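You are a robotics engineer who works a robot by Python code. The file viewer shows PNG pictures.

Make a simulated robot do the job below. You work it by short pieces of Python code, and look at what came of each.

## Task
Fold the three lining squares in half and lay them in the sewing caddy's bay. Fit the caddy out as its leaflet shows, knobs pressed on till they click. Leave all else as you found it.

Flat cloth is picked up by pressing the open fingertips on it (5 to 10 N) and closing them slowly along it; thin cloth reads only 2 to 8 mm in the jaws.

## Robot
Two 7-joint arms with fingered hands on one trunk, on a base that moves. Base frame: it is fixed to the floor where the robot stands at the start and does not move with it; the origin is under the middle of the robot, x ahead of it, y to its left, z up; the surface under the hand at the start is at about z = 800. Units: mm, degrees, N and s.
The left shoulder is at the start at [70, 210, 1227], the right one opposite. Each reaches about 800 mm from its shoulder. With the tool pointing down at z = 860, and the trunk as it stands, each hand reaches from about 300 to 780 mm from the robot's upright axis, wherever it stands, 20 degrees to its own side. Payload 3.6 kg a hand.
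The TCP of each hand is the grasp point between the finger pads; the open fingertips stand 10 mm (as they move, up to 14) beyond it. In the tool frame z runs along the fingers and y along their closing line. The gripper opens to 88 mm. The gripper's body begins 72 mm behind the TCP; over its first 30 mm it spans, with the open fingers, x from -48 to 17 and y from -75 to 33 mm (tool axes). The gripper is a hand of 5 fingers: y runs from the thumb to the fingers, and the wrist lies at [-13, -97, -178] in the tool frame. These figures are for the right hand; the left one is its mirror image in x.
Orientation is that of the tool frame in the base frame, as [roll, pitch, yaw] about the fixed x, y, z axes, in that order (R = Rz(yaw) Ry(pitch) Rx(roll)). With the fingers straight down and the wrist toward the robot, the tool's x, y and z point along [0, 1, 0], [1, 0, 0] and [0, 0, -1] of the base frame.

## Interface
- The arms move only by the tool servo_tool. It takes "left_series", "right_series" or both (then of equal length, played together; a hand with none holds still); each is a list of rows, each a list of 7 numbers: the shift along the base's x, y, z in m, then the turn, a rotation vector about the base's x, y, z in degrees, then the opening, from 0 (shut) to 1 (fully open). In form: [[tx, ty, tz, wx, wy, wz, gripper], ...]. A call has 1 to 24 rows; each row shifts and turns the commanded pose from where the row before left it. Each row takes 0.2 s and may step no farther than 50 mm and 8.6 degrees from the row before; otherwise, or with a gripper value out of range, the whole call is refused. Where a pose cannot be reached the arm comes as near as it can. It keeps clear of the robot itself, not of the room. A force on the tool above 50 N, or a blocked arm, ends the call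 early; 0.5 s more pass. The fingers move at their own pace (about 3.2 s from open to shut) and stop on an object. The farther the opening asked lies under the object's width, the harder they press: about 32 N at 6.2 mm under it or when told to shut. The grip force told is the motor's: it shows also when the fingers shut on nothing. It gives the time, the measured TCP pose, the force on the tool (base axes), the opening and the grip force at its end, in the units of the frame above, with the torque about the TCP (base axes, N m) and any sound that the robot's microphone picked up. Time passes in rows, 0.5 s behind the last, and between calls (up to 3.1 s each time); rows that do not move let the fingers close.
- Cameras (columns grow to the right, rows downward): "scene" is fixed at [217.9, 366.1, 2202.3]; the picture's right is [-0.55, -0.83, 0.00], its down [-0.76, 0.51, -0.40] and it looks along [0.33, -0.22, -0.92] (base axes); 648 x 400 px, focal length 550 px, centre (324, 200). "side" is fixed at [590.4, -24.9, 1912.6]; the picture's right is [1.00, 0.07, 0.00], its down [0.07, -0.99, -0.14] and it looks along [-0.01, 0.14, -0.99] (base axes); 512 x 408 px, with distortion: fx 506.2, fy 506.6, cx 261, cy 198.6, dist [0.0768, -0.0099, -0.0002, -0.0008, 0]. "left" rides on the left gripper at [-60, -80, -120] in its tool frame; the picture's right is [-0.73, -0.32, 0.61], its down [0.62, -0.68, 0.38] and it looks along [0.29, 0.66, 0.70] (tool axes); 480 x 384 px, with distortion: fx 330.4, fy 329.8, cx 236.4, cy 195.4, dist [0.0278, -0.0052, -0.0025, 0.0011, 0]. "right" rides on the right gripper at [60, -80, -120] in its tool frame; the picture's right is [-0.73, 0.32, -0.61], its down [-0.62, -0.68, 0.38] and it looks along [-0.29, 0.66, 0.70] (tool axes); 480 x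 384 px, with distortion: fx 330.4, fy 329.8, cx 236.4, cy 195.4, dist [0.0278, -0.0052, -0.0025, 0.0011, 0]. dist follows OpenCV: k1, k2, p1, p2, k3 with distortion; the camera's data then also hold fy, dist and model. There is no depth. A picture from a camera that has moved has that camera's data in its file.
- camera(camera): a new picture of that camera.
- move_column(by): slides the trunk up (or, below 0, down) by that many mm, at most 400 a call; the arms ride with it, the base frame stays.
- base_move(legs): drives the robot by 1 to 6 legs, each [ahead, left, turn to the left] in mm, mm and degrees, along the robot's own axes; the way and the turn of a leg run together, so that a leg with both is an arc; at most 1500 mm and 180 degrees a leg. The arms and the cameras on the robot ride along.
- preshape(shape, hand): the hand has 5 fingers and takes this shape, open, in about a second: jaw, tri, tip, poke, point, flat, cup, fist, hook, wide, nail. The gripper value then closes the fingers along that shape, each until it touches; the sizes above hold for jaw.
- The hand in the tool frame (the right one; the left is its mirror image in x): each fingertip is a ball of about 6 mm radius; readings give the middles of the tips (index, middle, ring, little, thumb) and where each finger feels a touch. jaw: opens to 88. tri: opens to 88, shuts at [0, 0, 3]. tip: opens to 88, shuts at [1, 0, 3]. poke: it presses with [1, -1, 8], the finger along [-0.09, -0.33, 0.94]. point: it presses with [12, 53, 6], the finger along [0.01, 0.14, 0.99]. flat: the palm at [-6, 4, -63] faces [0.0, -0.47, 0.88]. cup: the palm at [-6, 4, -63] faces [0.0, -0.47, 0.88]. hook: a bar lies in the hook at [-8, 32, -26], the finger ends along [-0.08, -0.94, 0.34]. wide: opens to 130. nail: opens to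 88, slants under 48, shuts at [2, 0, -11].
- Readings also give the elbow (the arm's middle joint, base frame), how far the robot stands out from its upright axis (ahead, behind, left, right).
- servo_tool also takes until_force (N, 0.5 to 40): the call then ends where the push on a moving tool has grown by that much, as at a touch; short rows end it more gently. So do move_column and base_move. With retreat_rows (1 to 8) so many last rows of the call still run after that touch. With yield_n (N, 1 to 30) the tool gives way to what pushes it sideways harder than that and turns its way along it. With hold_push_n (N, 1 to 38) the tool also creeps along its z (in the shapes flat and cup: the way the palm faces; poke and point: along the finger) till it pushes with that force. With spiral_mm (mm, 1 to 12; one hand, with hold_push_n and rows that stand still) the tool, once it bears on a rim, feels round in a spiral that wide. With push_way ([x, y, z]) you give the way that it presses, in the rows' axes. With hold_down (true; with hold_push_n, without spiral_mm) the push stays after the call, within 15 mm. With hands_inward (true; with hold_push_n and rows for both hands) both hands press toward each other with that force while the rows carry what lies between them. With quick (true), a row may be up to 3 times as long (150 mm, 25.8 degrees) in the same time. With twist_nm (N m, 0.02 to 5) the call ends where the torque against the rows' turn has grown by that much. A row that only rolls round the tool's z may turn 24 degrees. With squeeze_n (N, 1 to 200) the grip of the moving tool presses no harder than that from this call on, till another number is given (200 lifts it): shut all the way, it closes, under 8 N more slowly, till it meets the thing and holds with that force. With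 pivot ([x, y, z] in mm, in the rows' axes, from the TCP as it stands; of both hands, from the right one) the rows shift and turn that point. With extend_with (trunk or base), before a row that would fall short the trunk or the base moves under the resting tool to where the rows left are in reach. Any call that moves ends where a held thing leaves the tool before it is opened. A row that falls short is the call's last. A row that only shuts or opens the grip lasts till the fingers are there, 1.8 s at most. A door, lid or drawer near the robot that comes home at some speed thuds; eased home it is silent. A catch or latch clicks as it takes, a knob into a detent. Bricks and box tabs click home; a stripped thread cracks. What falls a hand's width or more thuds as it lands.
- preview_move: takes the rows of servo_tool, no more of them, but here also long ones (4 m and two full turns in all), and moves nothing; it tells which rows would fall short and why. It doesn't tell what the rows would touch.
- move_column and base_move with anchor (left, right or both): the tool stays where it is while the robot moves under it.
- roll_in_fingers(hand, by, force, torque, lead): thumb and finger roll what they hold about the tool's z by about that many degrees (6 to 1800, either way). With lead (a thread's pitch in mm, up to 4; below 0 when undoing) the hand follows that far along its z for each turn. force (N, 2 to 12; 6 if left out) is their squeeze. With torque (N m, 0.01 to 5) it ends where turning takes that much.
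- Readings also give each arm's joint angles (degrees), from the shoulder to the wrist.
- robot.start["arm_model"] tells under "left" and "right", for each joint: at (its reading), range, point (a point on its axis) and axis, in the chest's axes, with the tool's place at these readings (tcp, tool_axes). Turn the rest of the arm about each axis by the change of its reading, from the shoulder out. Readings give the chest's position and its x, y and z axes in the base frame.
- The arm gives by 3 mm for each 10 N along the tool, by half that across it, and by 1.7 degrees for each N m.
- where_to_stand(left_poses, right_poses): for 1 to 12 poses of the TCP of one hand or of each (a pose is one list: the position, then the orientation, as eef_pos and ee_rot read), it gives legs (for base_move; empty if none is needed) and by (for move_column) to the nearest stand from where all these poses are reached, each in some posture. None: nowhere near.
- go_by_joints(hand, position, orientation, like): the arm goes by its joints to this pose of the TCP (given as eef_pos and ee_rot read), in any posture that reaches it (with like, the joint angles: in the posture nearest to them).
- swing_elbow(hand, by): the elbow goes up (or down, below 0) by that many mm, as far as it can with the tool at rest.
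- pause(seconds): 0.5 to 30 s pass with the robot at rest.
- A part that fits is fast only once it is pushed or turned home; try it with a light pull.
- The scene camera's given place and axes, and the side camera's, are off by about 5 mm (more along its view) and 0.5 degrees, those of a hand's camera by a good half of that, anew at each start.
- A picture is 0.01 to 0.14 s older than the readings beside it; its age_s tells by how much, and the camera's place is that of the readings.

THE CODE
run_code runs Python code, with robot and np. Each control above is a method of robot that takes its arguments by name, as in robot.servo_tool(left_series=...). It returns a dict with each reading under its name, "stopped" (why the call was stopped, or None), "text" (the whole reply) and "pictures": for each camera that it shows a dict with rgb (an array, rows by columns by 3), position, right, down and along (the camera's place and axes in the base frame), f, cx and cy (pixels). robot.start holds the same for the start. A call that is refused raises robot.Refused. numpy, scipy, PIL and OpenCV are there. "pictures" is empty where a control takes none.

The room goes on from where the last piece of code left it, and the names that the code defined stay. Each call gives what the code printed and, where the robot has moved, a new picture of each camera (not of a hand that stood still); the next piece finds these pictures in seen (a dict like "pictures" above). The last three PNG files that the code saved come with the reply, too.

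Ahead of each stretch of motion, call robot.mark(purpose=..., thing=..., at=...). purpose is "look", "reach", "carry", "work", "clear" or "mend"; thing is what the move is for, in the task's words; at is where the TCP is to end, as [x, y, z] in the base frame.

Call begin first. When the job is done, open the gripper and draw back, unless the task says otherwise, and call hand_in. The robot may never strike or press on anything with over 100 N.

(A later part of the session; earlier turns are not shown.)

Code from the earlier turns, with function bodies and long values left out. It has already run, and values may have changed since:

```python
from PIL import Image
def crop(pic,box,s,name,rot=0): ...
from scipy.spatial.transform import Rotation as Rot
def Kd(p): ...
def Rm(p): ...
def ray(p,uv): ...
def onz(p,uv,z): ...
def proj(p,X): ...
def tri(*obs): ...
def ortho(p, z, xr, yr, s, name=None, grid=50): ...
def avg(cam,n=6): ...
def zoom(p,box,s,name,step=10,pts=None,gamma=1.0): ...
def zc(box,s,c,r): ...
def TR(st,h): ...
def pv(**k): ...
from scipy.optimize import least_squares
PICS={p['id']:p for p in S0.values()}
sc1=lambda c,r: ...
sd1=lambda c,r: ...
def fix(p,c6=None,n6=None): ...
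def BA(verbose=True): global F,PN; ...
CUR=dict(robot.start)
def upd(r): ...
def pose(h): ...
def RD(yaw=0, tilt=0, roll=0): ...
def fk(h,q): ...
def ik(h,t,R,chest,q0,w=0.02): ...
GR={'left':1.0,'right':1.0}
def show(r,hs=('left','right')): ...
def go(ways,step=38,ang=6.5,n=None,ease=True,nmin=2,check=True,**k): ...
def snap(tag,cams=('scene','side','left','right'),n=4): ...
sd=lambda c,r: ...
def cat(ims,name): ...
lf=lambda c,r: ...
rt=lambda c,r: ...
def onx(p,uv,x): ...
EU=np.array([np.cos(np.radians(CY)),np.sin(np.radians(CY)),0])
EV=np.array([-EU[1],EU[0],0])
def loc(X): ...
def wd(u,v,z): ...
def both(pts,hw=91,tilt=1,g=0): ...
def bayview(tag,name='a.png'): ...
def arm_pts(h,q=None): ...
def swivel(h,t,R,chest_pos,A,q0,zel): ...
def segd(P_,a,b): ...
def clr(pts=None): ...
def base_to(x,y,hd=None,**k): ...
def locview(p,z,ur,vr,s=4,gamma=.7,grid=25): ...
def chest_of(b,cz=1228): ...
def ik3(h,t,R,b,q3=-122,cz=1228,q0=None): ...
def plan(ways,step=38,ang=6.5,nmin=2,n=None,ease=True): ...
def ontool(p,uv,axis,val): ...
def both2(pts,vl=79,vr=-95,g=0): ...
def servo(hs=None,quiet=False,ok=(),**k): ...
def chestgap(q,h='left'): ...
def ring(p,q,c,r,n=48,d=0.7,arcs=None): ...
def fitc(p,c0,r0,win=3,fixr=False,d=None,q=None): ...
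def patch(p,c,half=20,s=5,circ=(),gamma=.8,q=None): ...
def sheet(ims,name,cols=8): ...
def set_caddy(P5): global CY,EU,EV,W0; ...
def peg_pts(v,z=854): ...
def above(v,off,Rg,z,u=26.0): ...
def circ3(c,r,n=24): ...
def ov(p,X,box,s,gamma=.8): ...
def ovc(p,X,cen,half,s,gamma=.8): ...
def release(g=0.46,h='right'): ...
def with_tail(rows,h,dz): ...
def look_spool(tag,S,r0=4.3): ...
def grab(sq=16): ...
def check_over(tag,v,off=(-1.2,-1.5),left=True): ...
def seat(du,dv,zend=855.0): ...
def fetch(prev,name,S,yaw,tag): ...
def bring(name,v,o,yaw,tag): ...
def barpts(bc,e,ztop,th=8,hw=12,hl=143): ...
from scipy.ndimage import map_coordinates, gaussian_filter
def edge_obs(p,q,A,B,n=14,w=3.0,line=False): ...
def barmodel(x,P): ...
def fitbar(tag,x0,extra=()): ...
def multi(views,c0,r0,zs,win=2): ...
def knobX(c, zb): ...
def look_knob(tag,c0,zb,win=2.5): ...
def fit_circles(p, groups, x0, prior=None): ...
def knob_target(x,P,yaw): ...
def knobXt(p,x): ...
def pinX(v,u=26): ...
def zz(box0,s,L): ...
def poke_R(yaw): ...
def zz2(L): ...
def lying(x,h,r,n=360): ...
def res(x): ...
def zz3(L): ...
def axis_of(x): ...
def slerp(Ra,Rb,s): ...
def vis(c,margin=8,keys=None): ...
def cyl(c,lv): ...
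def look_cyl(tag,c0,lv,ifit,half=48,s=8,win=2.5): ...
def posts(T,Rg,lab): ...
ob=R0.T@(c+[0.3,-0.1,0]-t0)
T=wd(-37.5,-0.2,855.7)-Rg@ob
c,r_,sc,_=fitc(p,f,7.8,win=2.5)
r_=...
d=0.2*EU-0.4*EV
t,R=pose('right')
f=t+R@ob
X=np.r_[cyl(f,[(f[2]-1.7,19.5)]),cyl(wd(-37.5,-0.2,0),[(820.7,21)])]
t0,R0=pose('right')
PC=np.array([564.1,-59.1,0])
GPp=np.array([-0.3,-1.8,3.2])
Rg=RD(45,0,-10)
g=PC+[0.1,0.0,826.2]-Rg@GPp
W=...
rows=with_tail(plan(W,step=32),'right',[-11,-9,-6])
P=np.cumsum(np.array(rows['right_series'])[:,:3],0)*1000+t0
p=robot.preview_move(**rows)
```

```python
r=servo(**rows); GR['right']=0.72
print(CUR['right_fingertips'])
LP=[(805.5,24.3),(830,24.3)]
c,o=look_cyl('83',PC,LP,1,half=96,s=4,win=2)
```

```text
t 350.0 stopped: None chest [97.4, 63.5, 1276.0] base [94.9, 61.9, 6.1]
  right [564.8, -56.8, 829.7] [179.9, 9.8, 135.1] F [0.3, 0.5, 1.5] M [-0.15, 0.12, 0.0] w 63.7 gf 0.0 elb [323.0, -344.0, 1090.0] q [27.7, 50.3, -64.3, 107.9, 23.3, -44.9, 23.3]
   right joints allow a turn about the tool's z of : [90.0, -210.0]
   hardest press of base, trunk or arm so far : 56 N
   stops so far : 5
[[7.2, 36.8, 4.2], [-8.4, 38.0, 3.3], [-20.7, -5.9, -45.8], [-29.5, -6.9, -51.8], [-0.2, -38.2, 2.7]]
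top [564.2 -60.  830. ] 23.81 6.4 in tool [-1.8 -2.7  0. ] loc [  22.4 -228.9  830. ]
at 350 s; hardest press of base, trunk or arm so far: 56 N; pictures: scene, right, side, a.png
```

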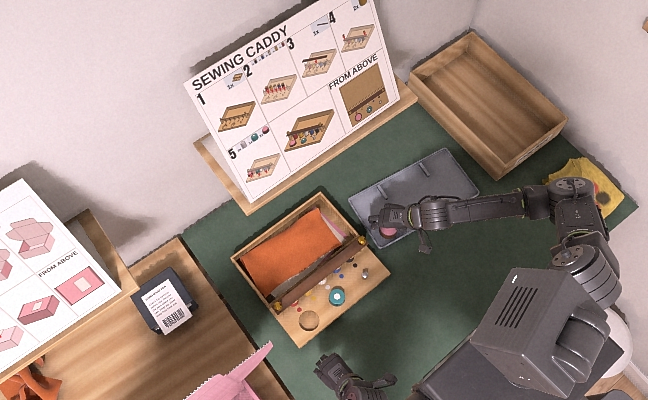

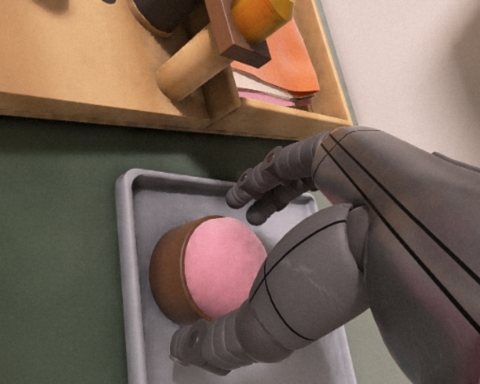

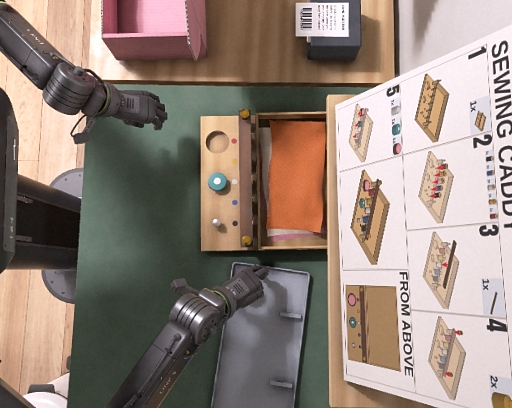

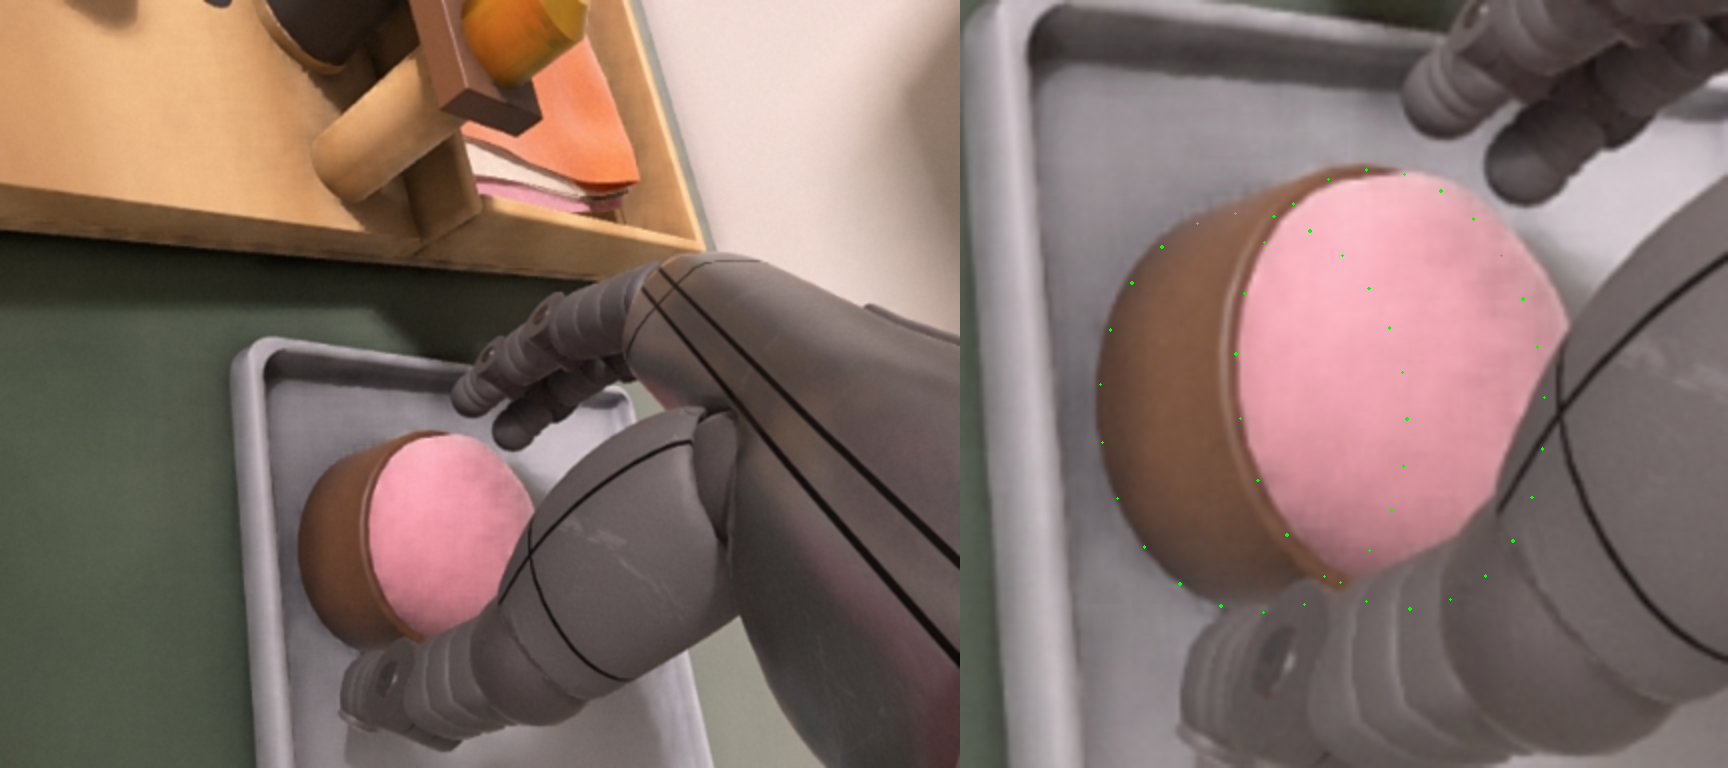

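```python
r=servo(right_series=[[-0.0003,-0.0006,-0.0012,0,0,0,0.0],[0,0,0,0,0,0,0.0]],squeeze_n=10); GR['right']=0.0
print(CUR['right_fingertips'])
LP=[(805.5,24.3),(828.5,24.3)]
snap('84',['right'],4); p=PICS['right84']; t,R=pose('right')
q83=PICS['right83']
cat([ovc(q83,cyl(PC,LP),PC+[0,0,820],96,4),ovc(p,cyl(PC,LP),PC+[0,0,820],96,4)],'a.png')
```

```text
t 350.9 stopped: None chest [97.4, 63.5, 1276.0] base [94.9, 61.9, 6.1]
  right [564.4, -56.9, 828.0] [179.9, 9.8, 135.1] F [0.7, 0.7, 1.6] M [-0.17, 0.15, 0.01] w 46.1 gf 0.0 elb [322.0, -344.0, 1090.0] q [27.5, 50.2, -64.3, 107.7, 23.0, -44.7, 23.4]
   right_touch : [None, [-7.6, 22.6, 3.6], None, None, [0.0, -25.3, 3.3]]
   right joints allow a turn about the tool's z of : [90.0, -210.0]
   hardest press of base, trunk or arm so far : 56 N
   stops so far : 5
[[6.7, 27.8, 4.8], [-7.6, 27.6, 3.9], [-20.7, -5.9, -45.8], [-29.5, -6.9, -51.8], [-0.8, -29.9, 3.2]]
at 351 s; hardest press of base, trunk or arm so far: 56 N; pictures: scene, right, side, a.png
```

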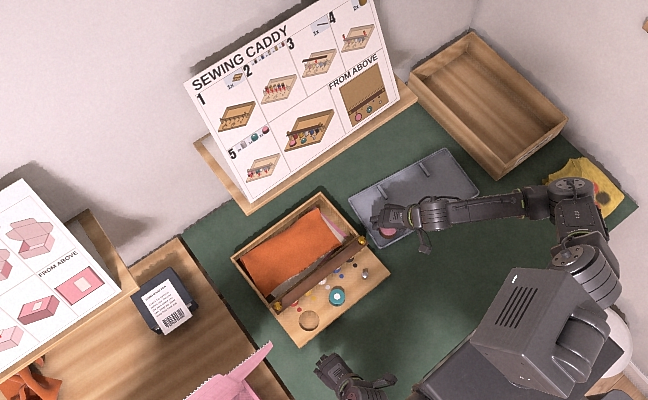

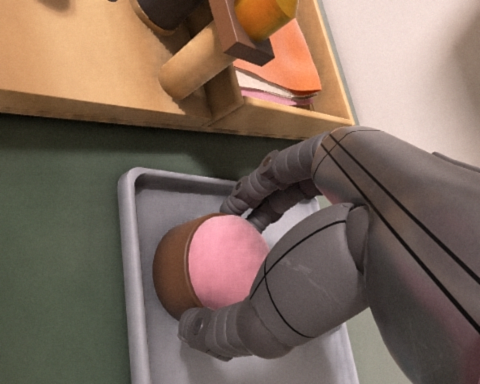

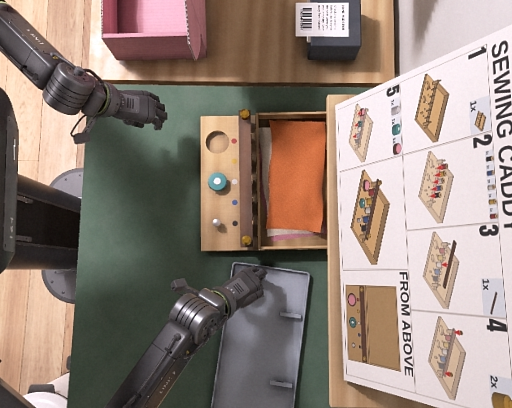

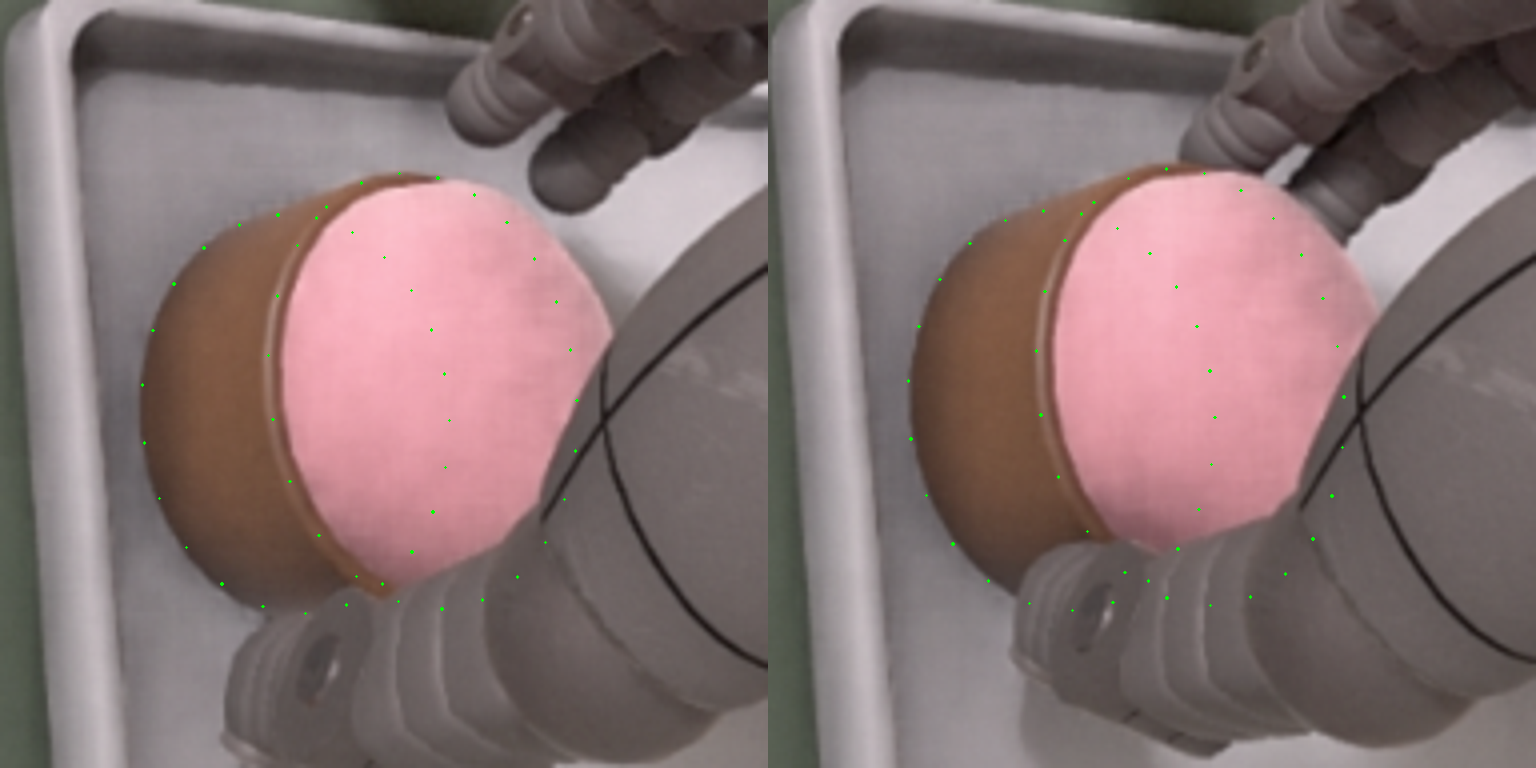

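```python
r=servo(right_series=[[0,0,0,0,0,0,0.0]]); print(CUR['right_fingertips'])
snap('85',['right'],4); p=PICS['right85']; t0,R0=pose('right')
def fit_pin(p,c0,zr):
    # brown base: foot arc and rim arc on the camera's side, by silhouette/edge search
    q=fix(p); obs=[]; a0=np.arctan2(*(q['position']-c0)[[1,0]])
    img=gaussian_filter(p['rgb'].astype(float),(0.7,0.7,0))
    def P3(x,a,r,z): return np.array([x[0]+r*np.cos(a),x[1]+r*np.sin(a),z])
    for r_,dz,angs in((24.3,-23,np.radians(np.arange(-70,40,10))),(23.0,1.0,np.radians(np.arange(-110,30,10)))):
        for a in a0+angs:
            A,B=proj(q,[P3(c0,a,r_,zr+dz),P3(c0,a+.02,r_,zr+dz)]); d=(B-A)/np.linalg.norm(B-A); nn=np.array([-d[1],d[0]])
            ts=np.arange(-4.5,4.51,.1); pts=A+ts[:,None]*nn
            prof=np.stack([map_coordinates(img[...,k],[pts[:,1],pts[:,0]],order=3) for k in range(3)],1)
            gq=np.linalg.norm(prof[10:]-prof[:-10],axis=1); obs.append((a,r_,zr+dz,A+ts[5+np.argmax(gq)]*nn,nn))
    s=least_squares(lambda x:[(proj(q,P3(x,a,r_,z))[0]-uv)@nn for a,r_,z,uv,nn in obs],c0[:2],loss='soft_l1',f_scale=.5,diff_step=1e-4)
    return np.array([s.x[0],s.x[1],zr]),np.sqrt(np.mean(s.fun**2))
for k in('right79','right83','right85'):
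    c,e=fit_pin(PICS[k],PC+[0,0,828.5],828.5); c,e=fit_pin(PICS[k],c,828.5); print(k,c,round(e,2))
ovc(p,cyl(c,LP),PC+[0,0,820],96,4).save('a.png')
ob=R0.T@(c-t0); print(ob)
Rg=Rot.from_euler('z',42,degrees=True).as_matrix()@R0; T=wd(-37.5,89.5,828.5-804.5+826)-Rg@ob
W={'right':[(t0+[-3,0,34],R0,None),(np.array([500,-15,884.]),slerp(R0,Rg,.2),None),(np.array([474,140,884.]),slerp(R0,Rg,.75),None),(T+[0,-22,20],Rg,None),(T,Rg,None)]}
rows=plan(W,step=32)
P=np.cumsum(np.array(rows['right_series'])[:,:3],0)*1000+t0; print(P.round(0))
r=pv(**rows)
```

```text
t 351.8 stopped: None chest [97.4, 63.5, 1276.0] base [94.9, 61.9, 6.1]
  right [564.5, -57.0, 828.0] [179.9, 9.8, 135.1] F [0.6, 1.0, 1.7] M [-0.22, 0.15, -0.01] w 41.4 gf 10.3 elb [322.0, -344.0, 1090.0] q [27.5, 50.2, -64.3, 107.7, 23.1, -44.7, 23.4]
   left_mean force : [-0.33, 0.32, -0.46]
   right_mean force : [0.73, 0.92, 1.62]
   right_touch : [[6.9, 21.3, 4.2], [-6.6, 22.3, 2.9], None, None, [0.6, -24.2, 3.4]]
   right joints allow a turn about the tool's z of : [90.0, -210.0]
   hardest press of base, trunk or arm so far : 56 N
   stops so far : 5
[[7.7, 25.4, 4.2], [-7.7, 26.7, 2.8], [-21.4, -6.4, -50.0], [-30.0, -5.7, -54.7], [0.4, -29.0, 2.9]]
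right79 [563.6 -59.5 828.5] 0.89
right83 [563.7 -59.3 828.5] 0.75
right85 [564.2 -59.1 828.5] 0.75
[-1.4 -1.7 -0.3]
[[564. -57. 848.]
 [556. -55. 868.]
 [528. -40. 879.]
 [502. -18. 884.]
 [493.   4. 884.]
 [486.  32. 884.]
 [480.  64. 884.]
 [476.  96. 884.]
 [474. 128. 884.]
 [474. 159. 883.]
 [474. 190. 880.]
 [474. 219. 873.]
 [474. 244. 860.]
 [474. 253. 850.]]
every row is in reach
right fingertips at the last pose, as now bent (base frame): [[469.0, 279.0, 844.0], [483.0, 279.0, 848.0], [486.0, 246.0, 902.0], [494.0, 246.0, 909.0], [474.0, 224.0, 847.0]]
at 352 s; hardest press of base, trunk or arm so far: 56 N; pictures: scene, right, side, a.png
```

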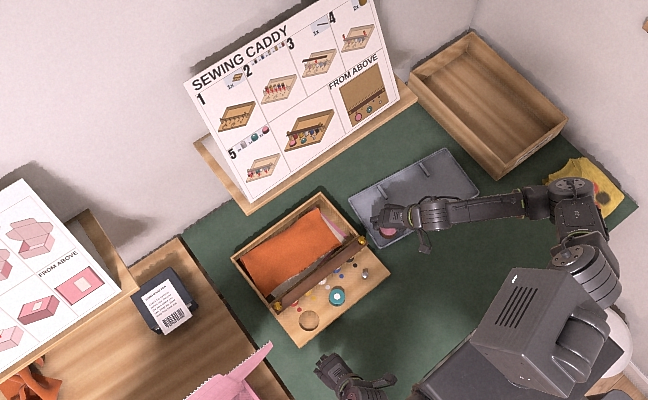

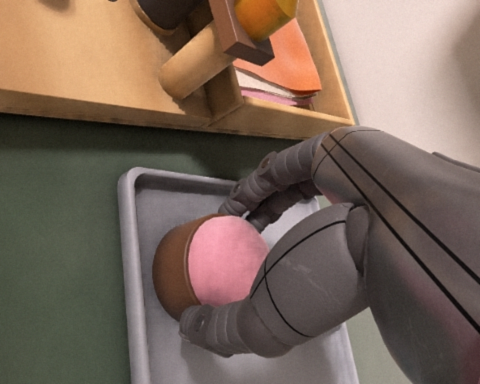

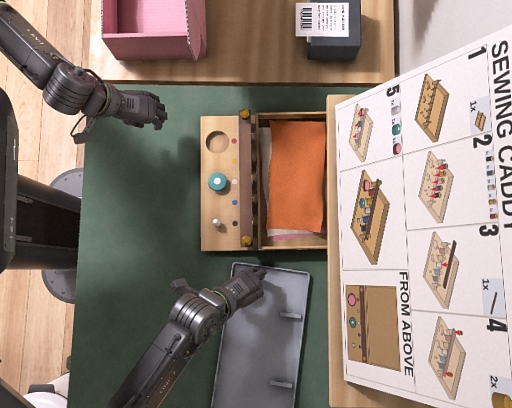

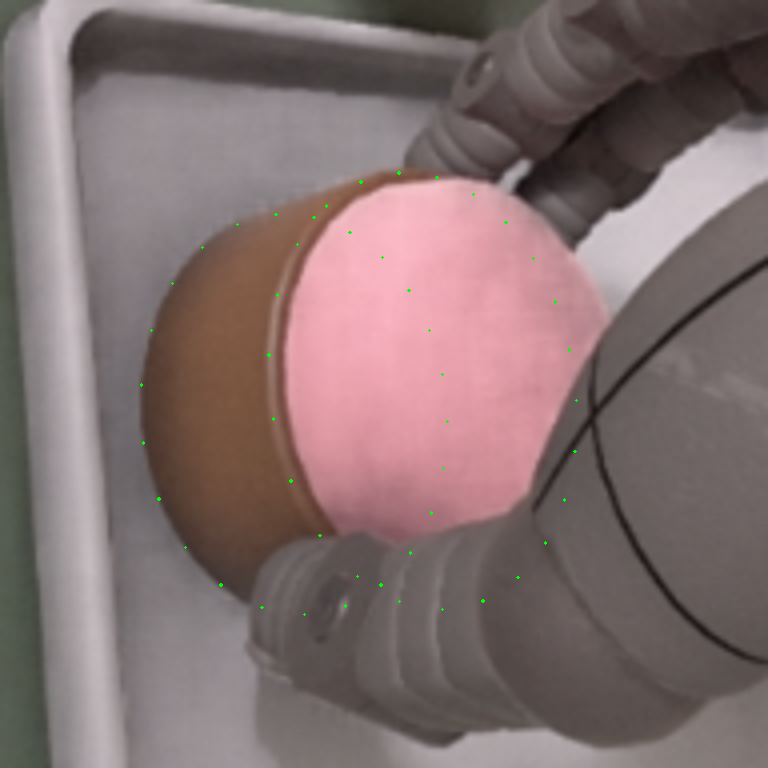

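```python
robot.mark(purpose='carry',thing='pincushion',at=(T-[0,0,17]).tolist())
r=servo(**rows); print(CUR['right_fingertips'])
snap('86',['right','left','side'],5); p=PICS['right86']; t,R=pose('right'); f=t+R@ob; print('rim pred',loc(f))
c,e=fit_pin(p,f,f[2]); c,e=fit_pin(p,c,f[2]); print('rim',loc(c),e)
X=np.r_[cyl(c,[(c[2]-23,24.3),(c[2],24.3)]),cyl(wd(-37.5,89.5,0),[(820.7,26)])]
cat([ovc(p,X,f-[0,0,16],96,4),ovc(PICS['left86'],X,f-[0,0,16],64,6)],'a.png')
```

```text
t 355.9 stopped: None chest [97.6, 64.9, 1275.8] base [94.9, 61.9, 6.1]
  right [474.8, 252.6, 849.8] [-179.9, 10.0, 177.1] F [-0.2, -0.4, 0.9] M [-0.06, -0.01, 0.01] w 41.2 gf 10.3 elb [399.0, -131.0, 1051.0] q [42.3, 8.4, -81.2, 89.7, 35.3, -52.1, -4.0]
   right_touch : [[7.4, 22.2, 4.5], [-6.8, 23.5, 2.9], None, None, [0.2, -24.6, 3.2]]
   right joints allow a turn about the tool's z of : [70.0, -90.0]
   hardest press of base, trunk or arm so far : 56 N
   stops so far : 5
[[7.7, 25.4, 4.2], [-7.7, 26.7, 2.8], [-21.1, -5.3, -54.3], [-31.0, -4.2, -57.9], [0.4, -29.0, 2.9]]
rim pred [-37.1  88.6 850.3]
rim [-37.2  88.3 850.3] 1.3884528737939992
at 356 s; hardest press of base, trunk or arm so far: 56 N; pictures: scene, right, side, a.png
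```

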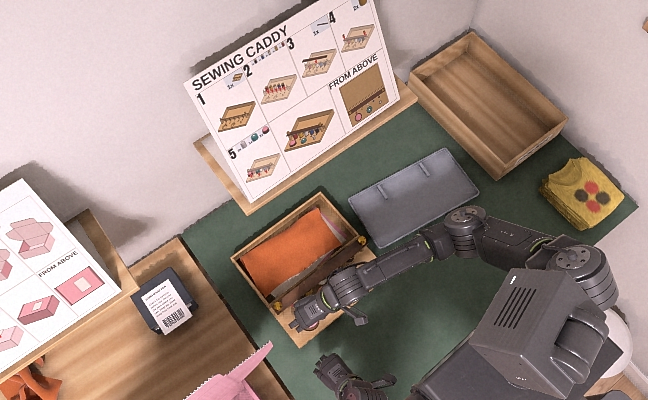

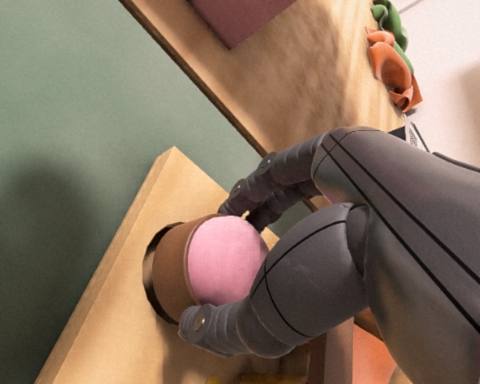

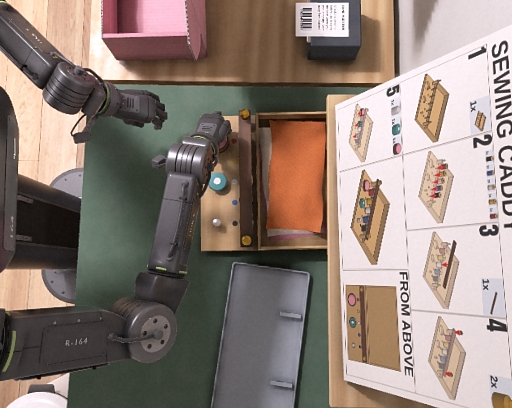

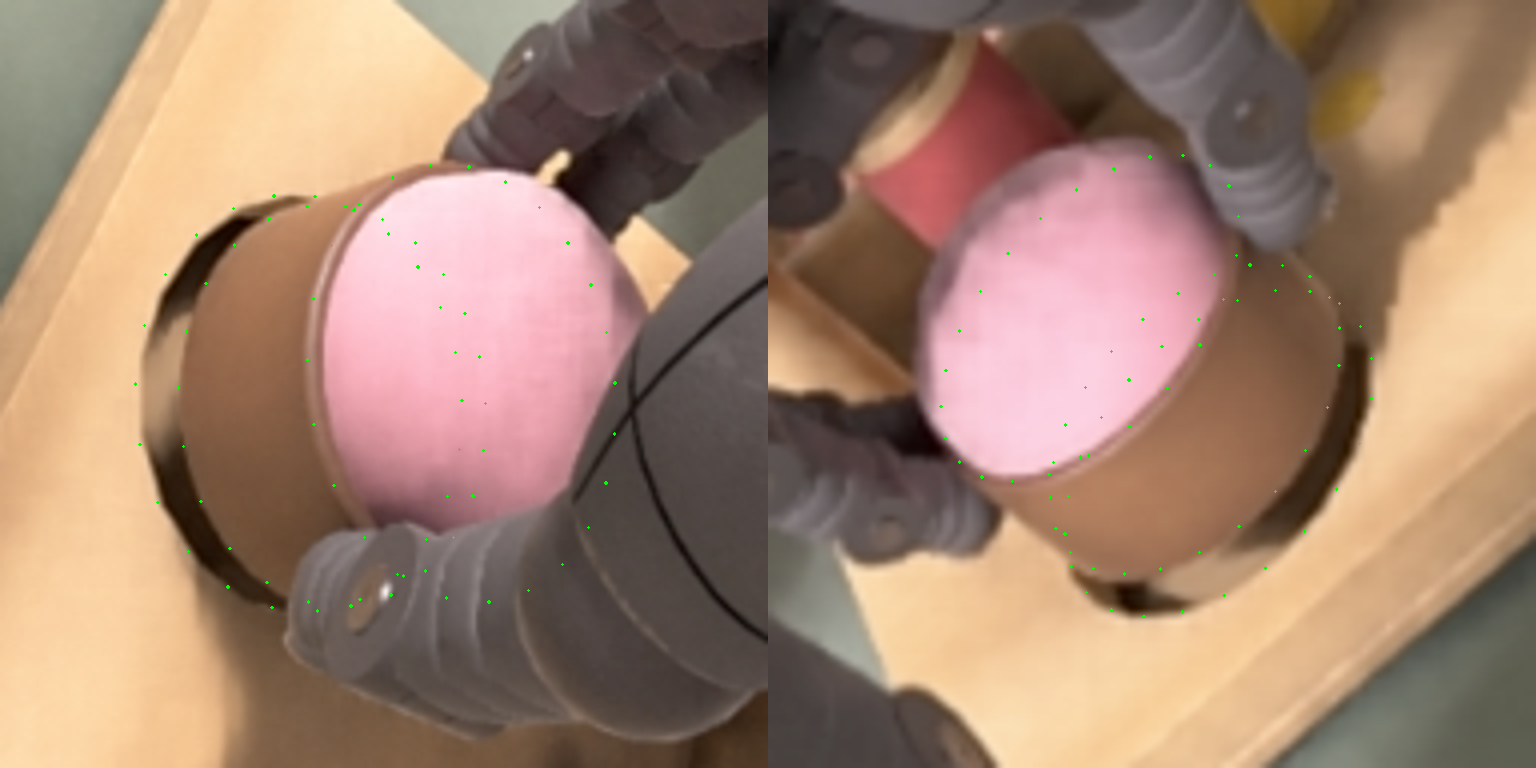

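```python
d=0.0*EU+0.9*EV
rows=[[d[0]/1000,d[1]/1000,-0.003,0,0,0,0.0]]+[[0,0,-0.003,0,0,0,0.0]]*4+[[0,0,-0.002,0,0,0,0.0],[0,0,-0.0015,0,0,0,0.0]]
r=servo(right_series=rows,until_force=3.5)
snap('87',['right','left'],4); p=PICS['right87']; t,R=pose('right'); f=t+R@ob; print('rim',loc(f),'foot z',f[2]-24)
X=np.r_[cyl(f,[(f[2],24.3)]),cyl(wd(-37.5,89.5,0),[(820.7,26)])]
cat([ovc(p,X,f-[0,0,6],96,4),ovc(PICS['left87'],X,f-[0,0,0],64,6)],'a.png')
```

```text
t 357.9 stopped: None chest [97.5, 65.0, 1275.8] base [94.9, 61.9, 6.1]
  right [474.6, 253.6, 831.6] [-179.9, 10.0, 177.1] F [0.8, -0.7, 1.9] M [-0.02, 0.1, 0.1] w 41.9 gf 9.7 elb [394.0, -128.0, 1047.0] q [41.1, 7.6, -81.8, 86.4, 34.7, -49.4, -5.1]
   right_touch : [[5.9, 21.8, 2.9], [-6.5, 22.6, 3.3], None, None, [0.6, -25.8, 3.3]]
   right joints allow a turn about the tool's z of : [60.0, -80.0]
   hardest press of base, trunk or arm so far : 56 N
   stops so far : 5
rim [-37.2  89.6 832.1] foot z 808.1104943217326
at 358 s; hardest press of base, trunk or arm so far: 56 N; pictures: scene, right, side, a.png
```

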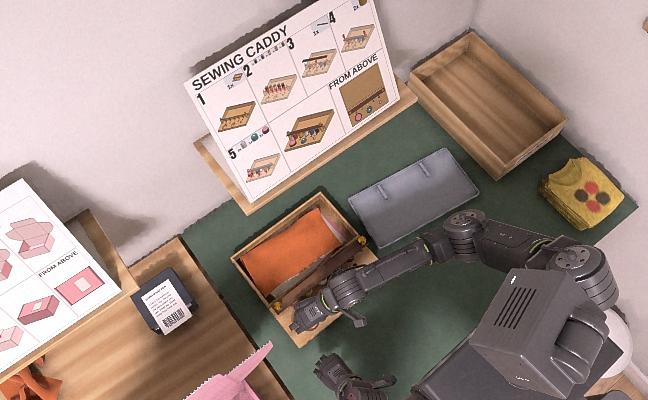

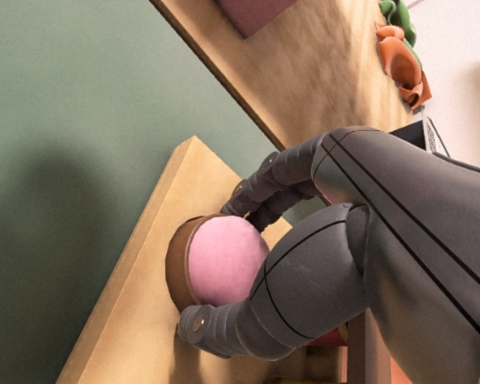

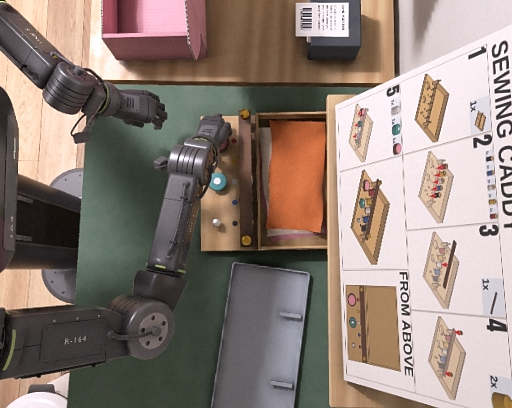

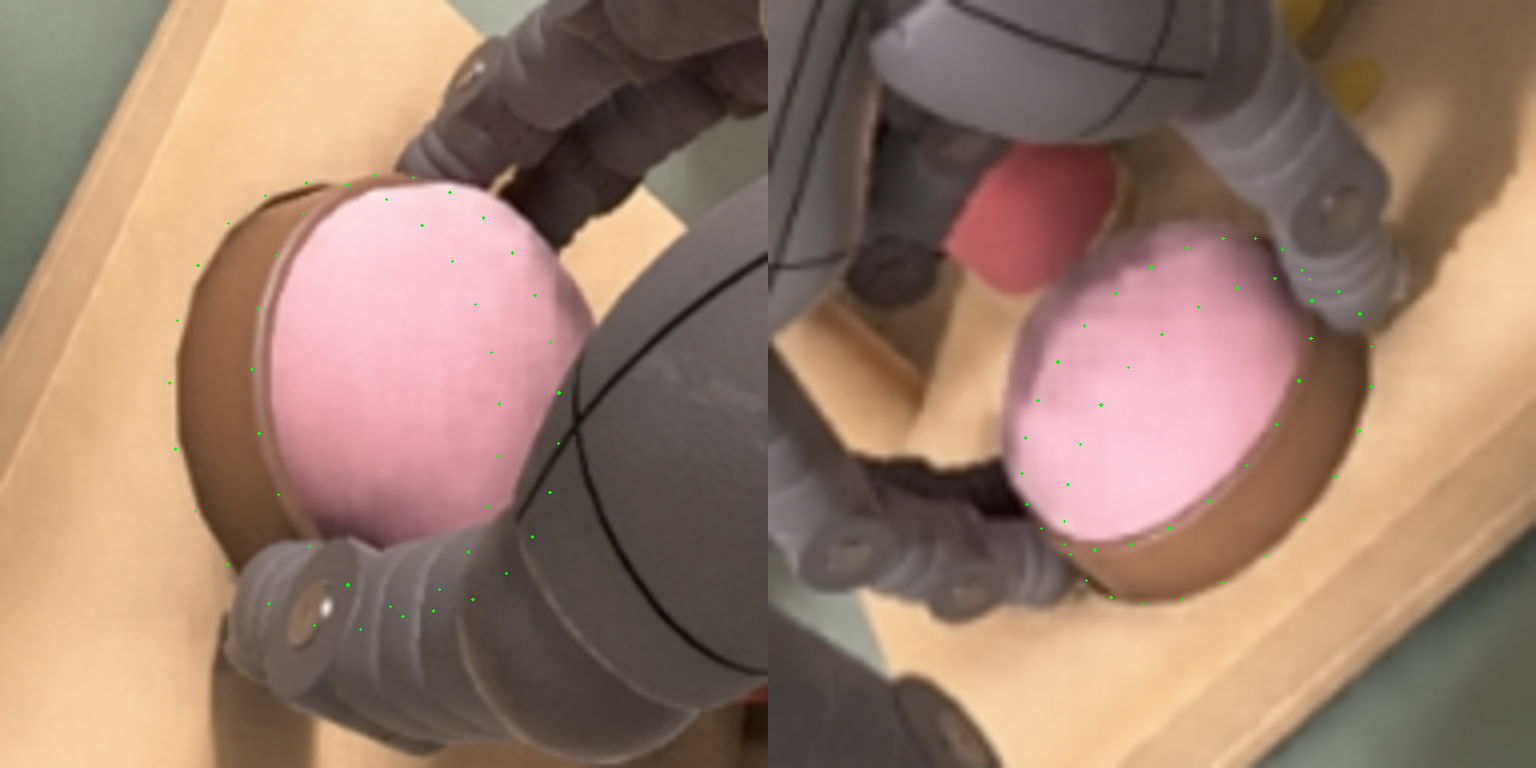

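```python
t0,R0=pose('right'); Rg=RD(35); E=np.array([455,-70,925.])
robot.mark(purpose='clear',thing='pincushion',at=E.tolist())
release(0.66); print(CUR['right_force'],CUR['right_gripper_width'])
W={'right':[(t0+[-3,0,38],R0,0.66),(np.array([462,170,905.]),slerp(R0,Rg,.2),0.66),(np.array([458,60,918.]),slerp(R0,Rg,.6),1.0),(E,Rg,1.0)]}
rows=plan(W,step=34); n=len(rows['right_series'])
rows['left_series']=[[0,0,0,0,0,0,GR['left'] if i<5 else 1.0] for i in range(n)]
P=np.cumsum(np.array(rows['right_series'])[:,:3],0)*1000+t0; print(np.c_[P.round(0),np.array(rows['right_series'])[:,6]])
p=robot.preview_move(**rows); assert 'every row is in reach' in p['text'],p['text']
r=servo(**rows); GR['right']=GR['left']=1.0
snap('88',['right','left','side','scene'],6)
zoom(PICS['side88'],(185,95,340,270),7,'a.png',step=0,gamma=.8)
zoom(PICS['scene88'],(215,170,415,360),6,'b.png',step=0,gamma=.8)
cat([zoom(PICS['left88'],(60,0,480,230),2.2,None,step=0),zoom(PICS['right88'],(0,0,400,230),2.2,None,step=0)],'c.png')
```

```text
[0.8, -0.6, 1.3] 58.2
[[473.  254.  851.    0.7]
 [471.  252.  875.    0.7]
 [467.  229.  890.    0.7]
 [464.  192.  901.    0.7]
 [461.  160.  907.    1. ]
 [460.  129.  912.    1. ]
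 [459.   98.  915.    1. ]
 [458.   67.  918.    1. ]
 [457.   37.  920.    1. ]
 [457.    6.  922.    1. ]
 [456.  -25.  924.    1. ]
 [455.  -56.  925.    1. ]
 [455.  -70.  925.    1. ]]
t 363.4 stopped: None chest [97.0, 63.3, 1275.9] base [94.9, 61.9, 6.1]
  left [334.1, 264.8, 874.4] [178.8, 0.1, 94.9] F [-0.3, 0.3, -0.3] M [-0.01, -0.06, -0.02] w 81.8 gf 0.1 elb [5.0, 454.0, 1062.0] q [-35.0, 40.1, -27.0, 143.5, -16.3, -67.0, 50.4]
  right [455.2, -69.7, 924.6] [179.8, 0.0, 125.2] F [-0.2, 0.1, 0.3] M [-0.02, -0.01, 0.0] w 87.6 gf 0.0 elb [276.0, -405.0, 1149.0] q [18.3, 67.7, -57.5, 139.9, 21.4, -56.6, 46.8]
   left joints allow a turn about the tool's z of : [270.0, -50.0]
   right joints allow a turn about the tool's z of : [20.0, -260.0]
   hardest press of base, trunk or arm so far : 56 N
   stops so far : 5
at 367 s; hardest press of base, trunk or arm so far: 56 N; pictures: scene, right, left, side, a.png, b.png, c.png
```

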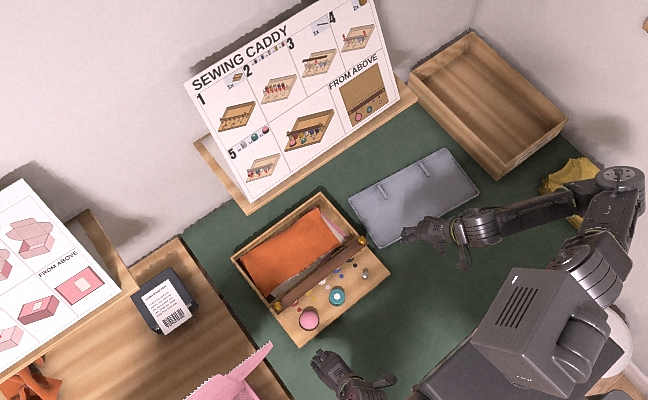

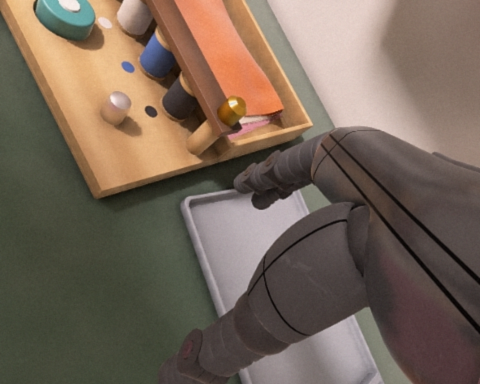

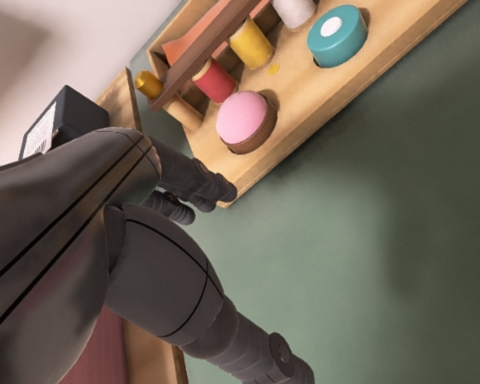

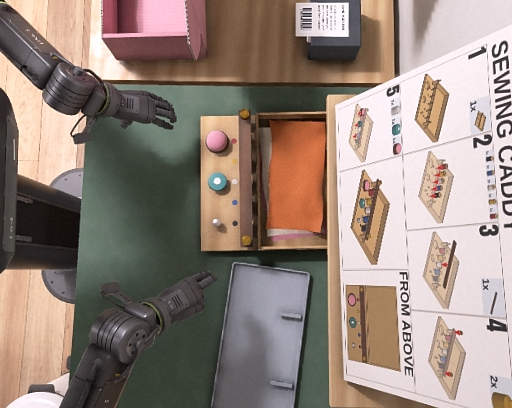

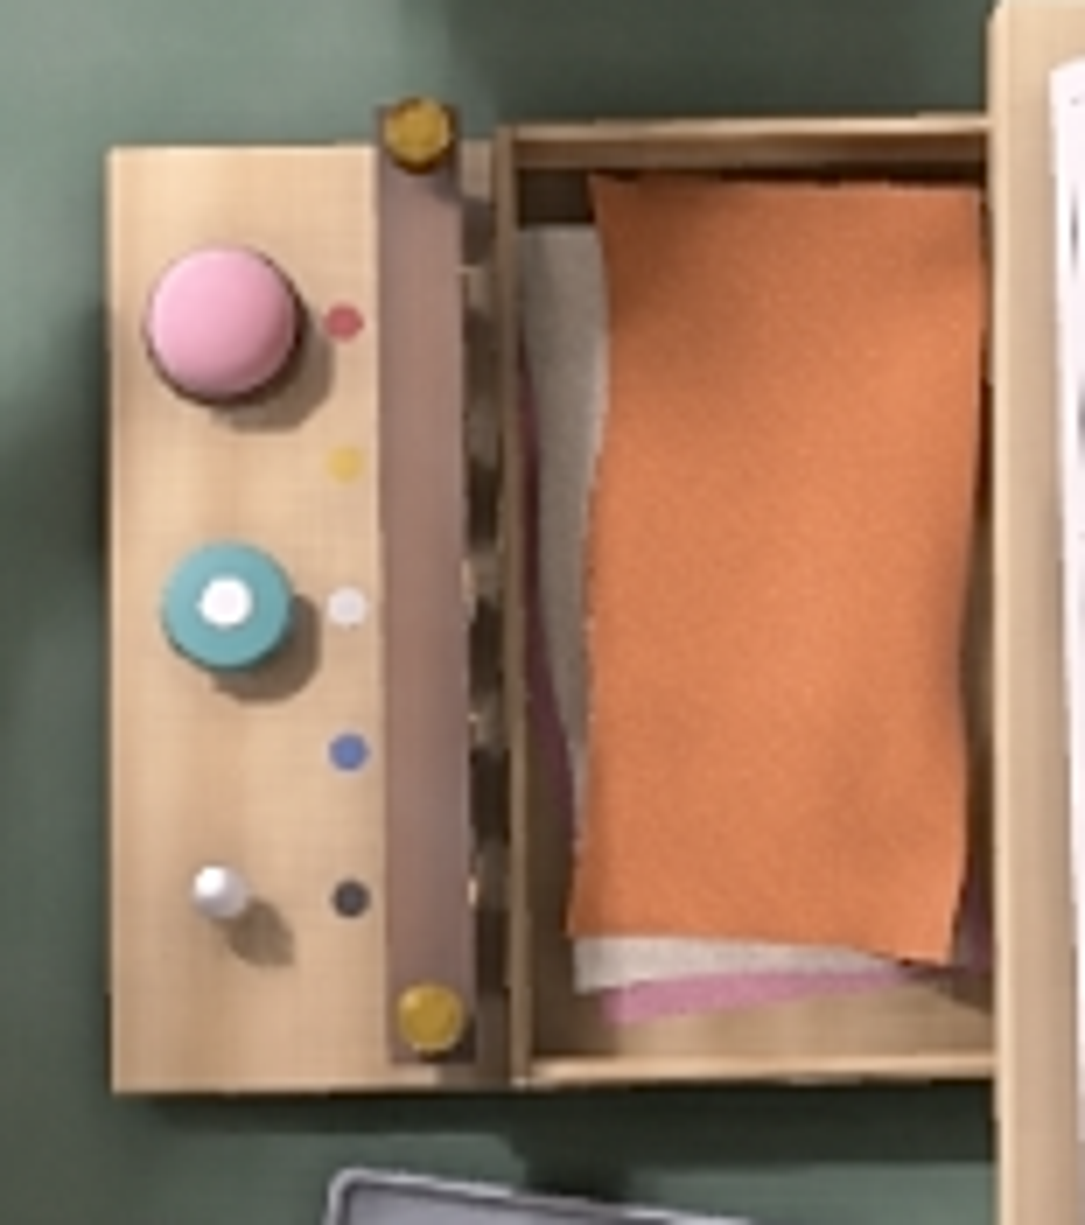

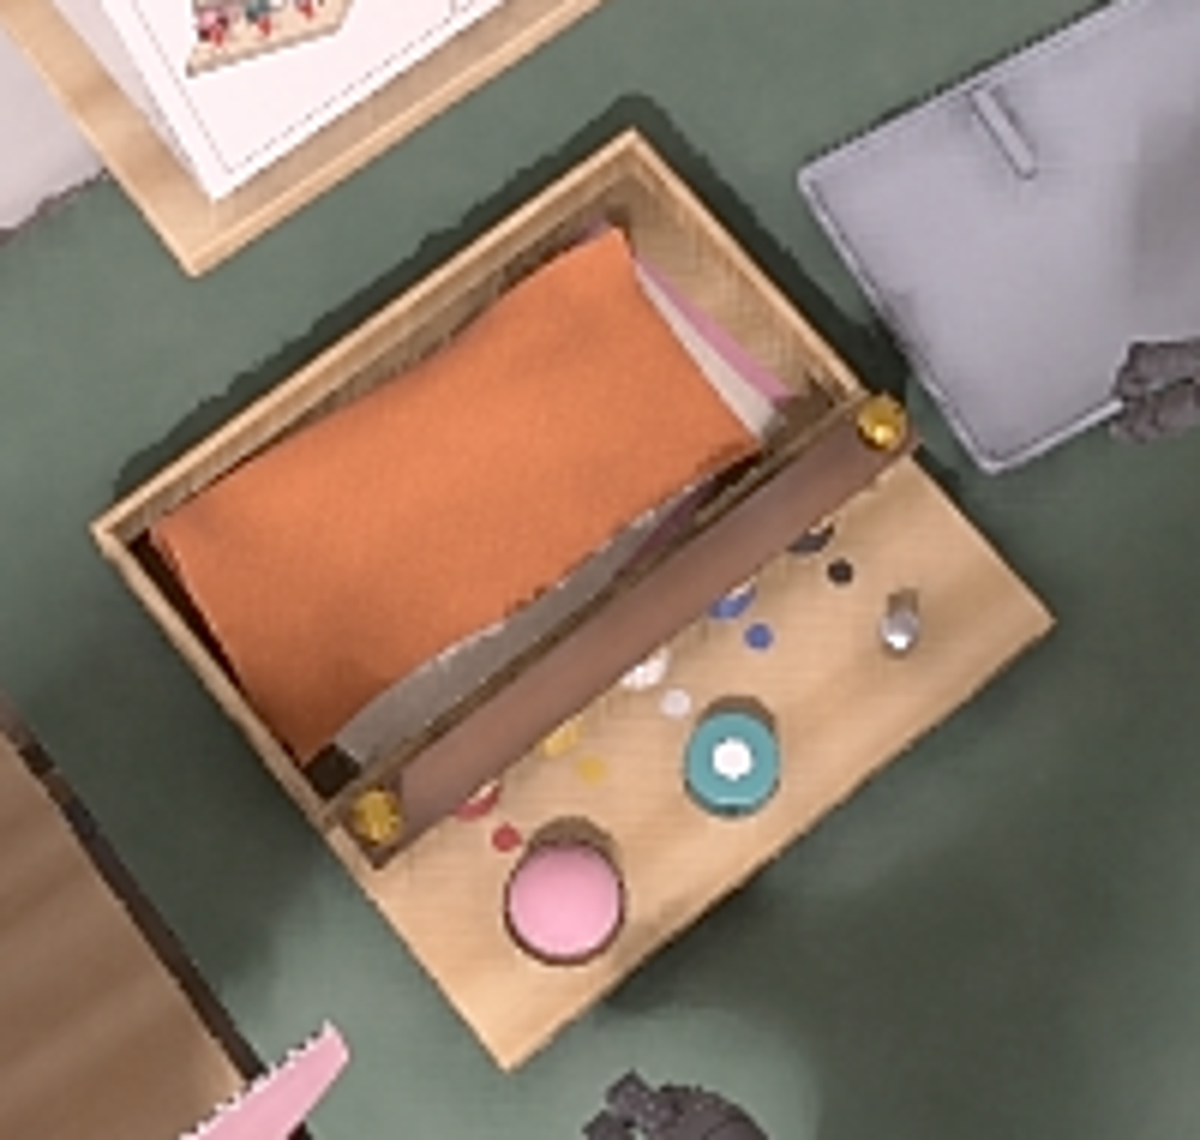

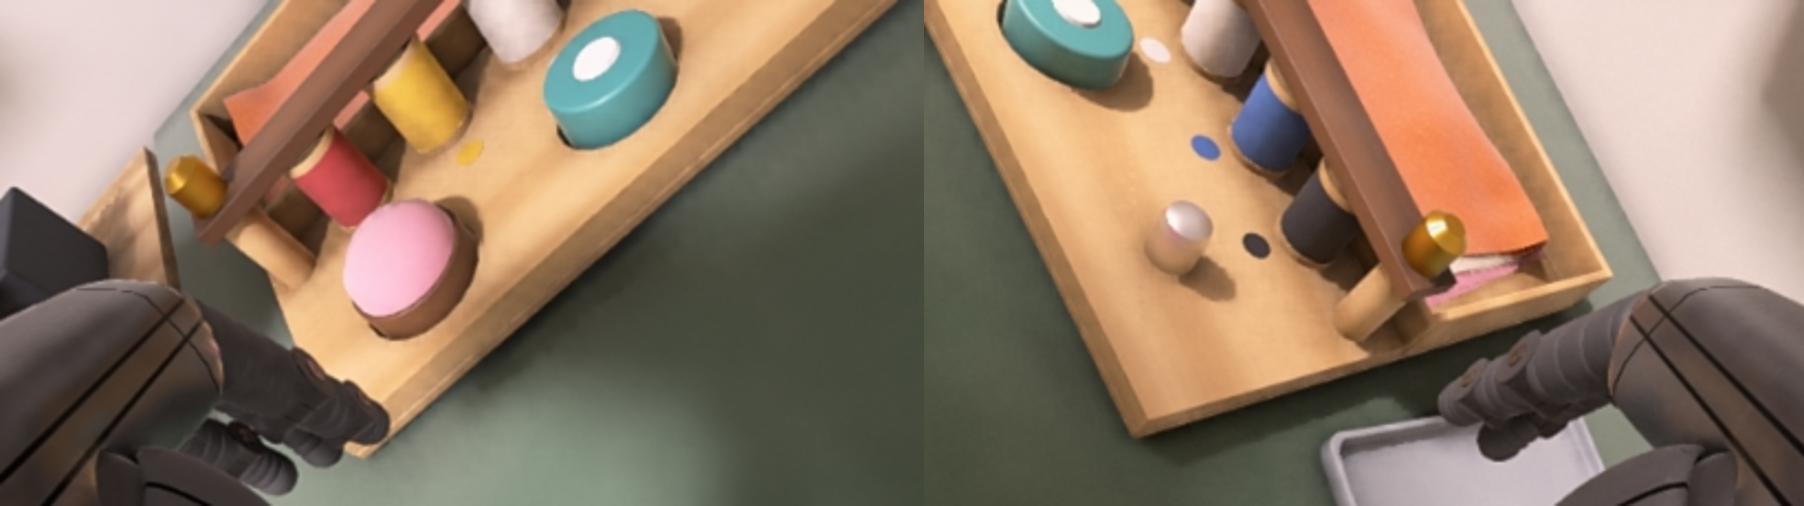

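```python
p=PICS['right88']
c,r_,sc,_=fitc(p,wd(-37.5,-89.7,841.6),8,win=3); print('thimble top',loc(c),r_)
c2,r_,sc,_=fitc(PICS['side88'],wd(-37.5,-89.7,841.6),8,win=3); print('side',loc(c2),r_)
ims=[ovc(p,cyl(c,[(820.7,9),(841.6,8.1)]),c-[0,0,10],28,8),ovc(p,knobX(wd(26,-133,0),872.3),wd(26,-133,882),28,8),ovc(PICS['left88'],knobX(wd(26,132.9,0),872.3),wd(26,133,882),28,8),
     ovc(PICS['left88'],cyl(wd(-37.5,0,0),[(820.7,21),(836.7,19.5)]),wd(-37.5,0,828),44,5)]
cat(ims,'a.png')
s0=robot.start['pictures']['scene']['rgb']
cat([Image.fromarray(s0).resize((972,600),Image.BICUBIC),Image.fromarray(PICS['scene88']['rgb']).resize((972,600),Image.BICUBIC)],'b.png')
zoom(PICS['side88'],(335,150,420,385),5,None,step=0).rotate(90,expand=True).save('c.png')
```

```text
thimble top [-38.1 -91.3 841.6] 8.072232000825233
side [-38.6 -90.5 841.6] 7.4534724580044704
at 367 s; hardest press of base, trunk or arm so far: 56 N; pictures: a.png, b.png, c.png
```

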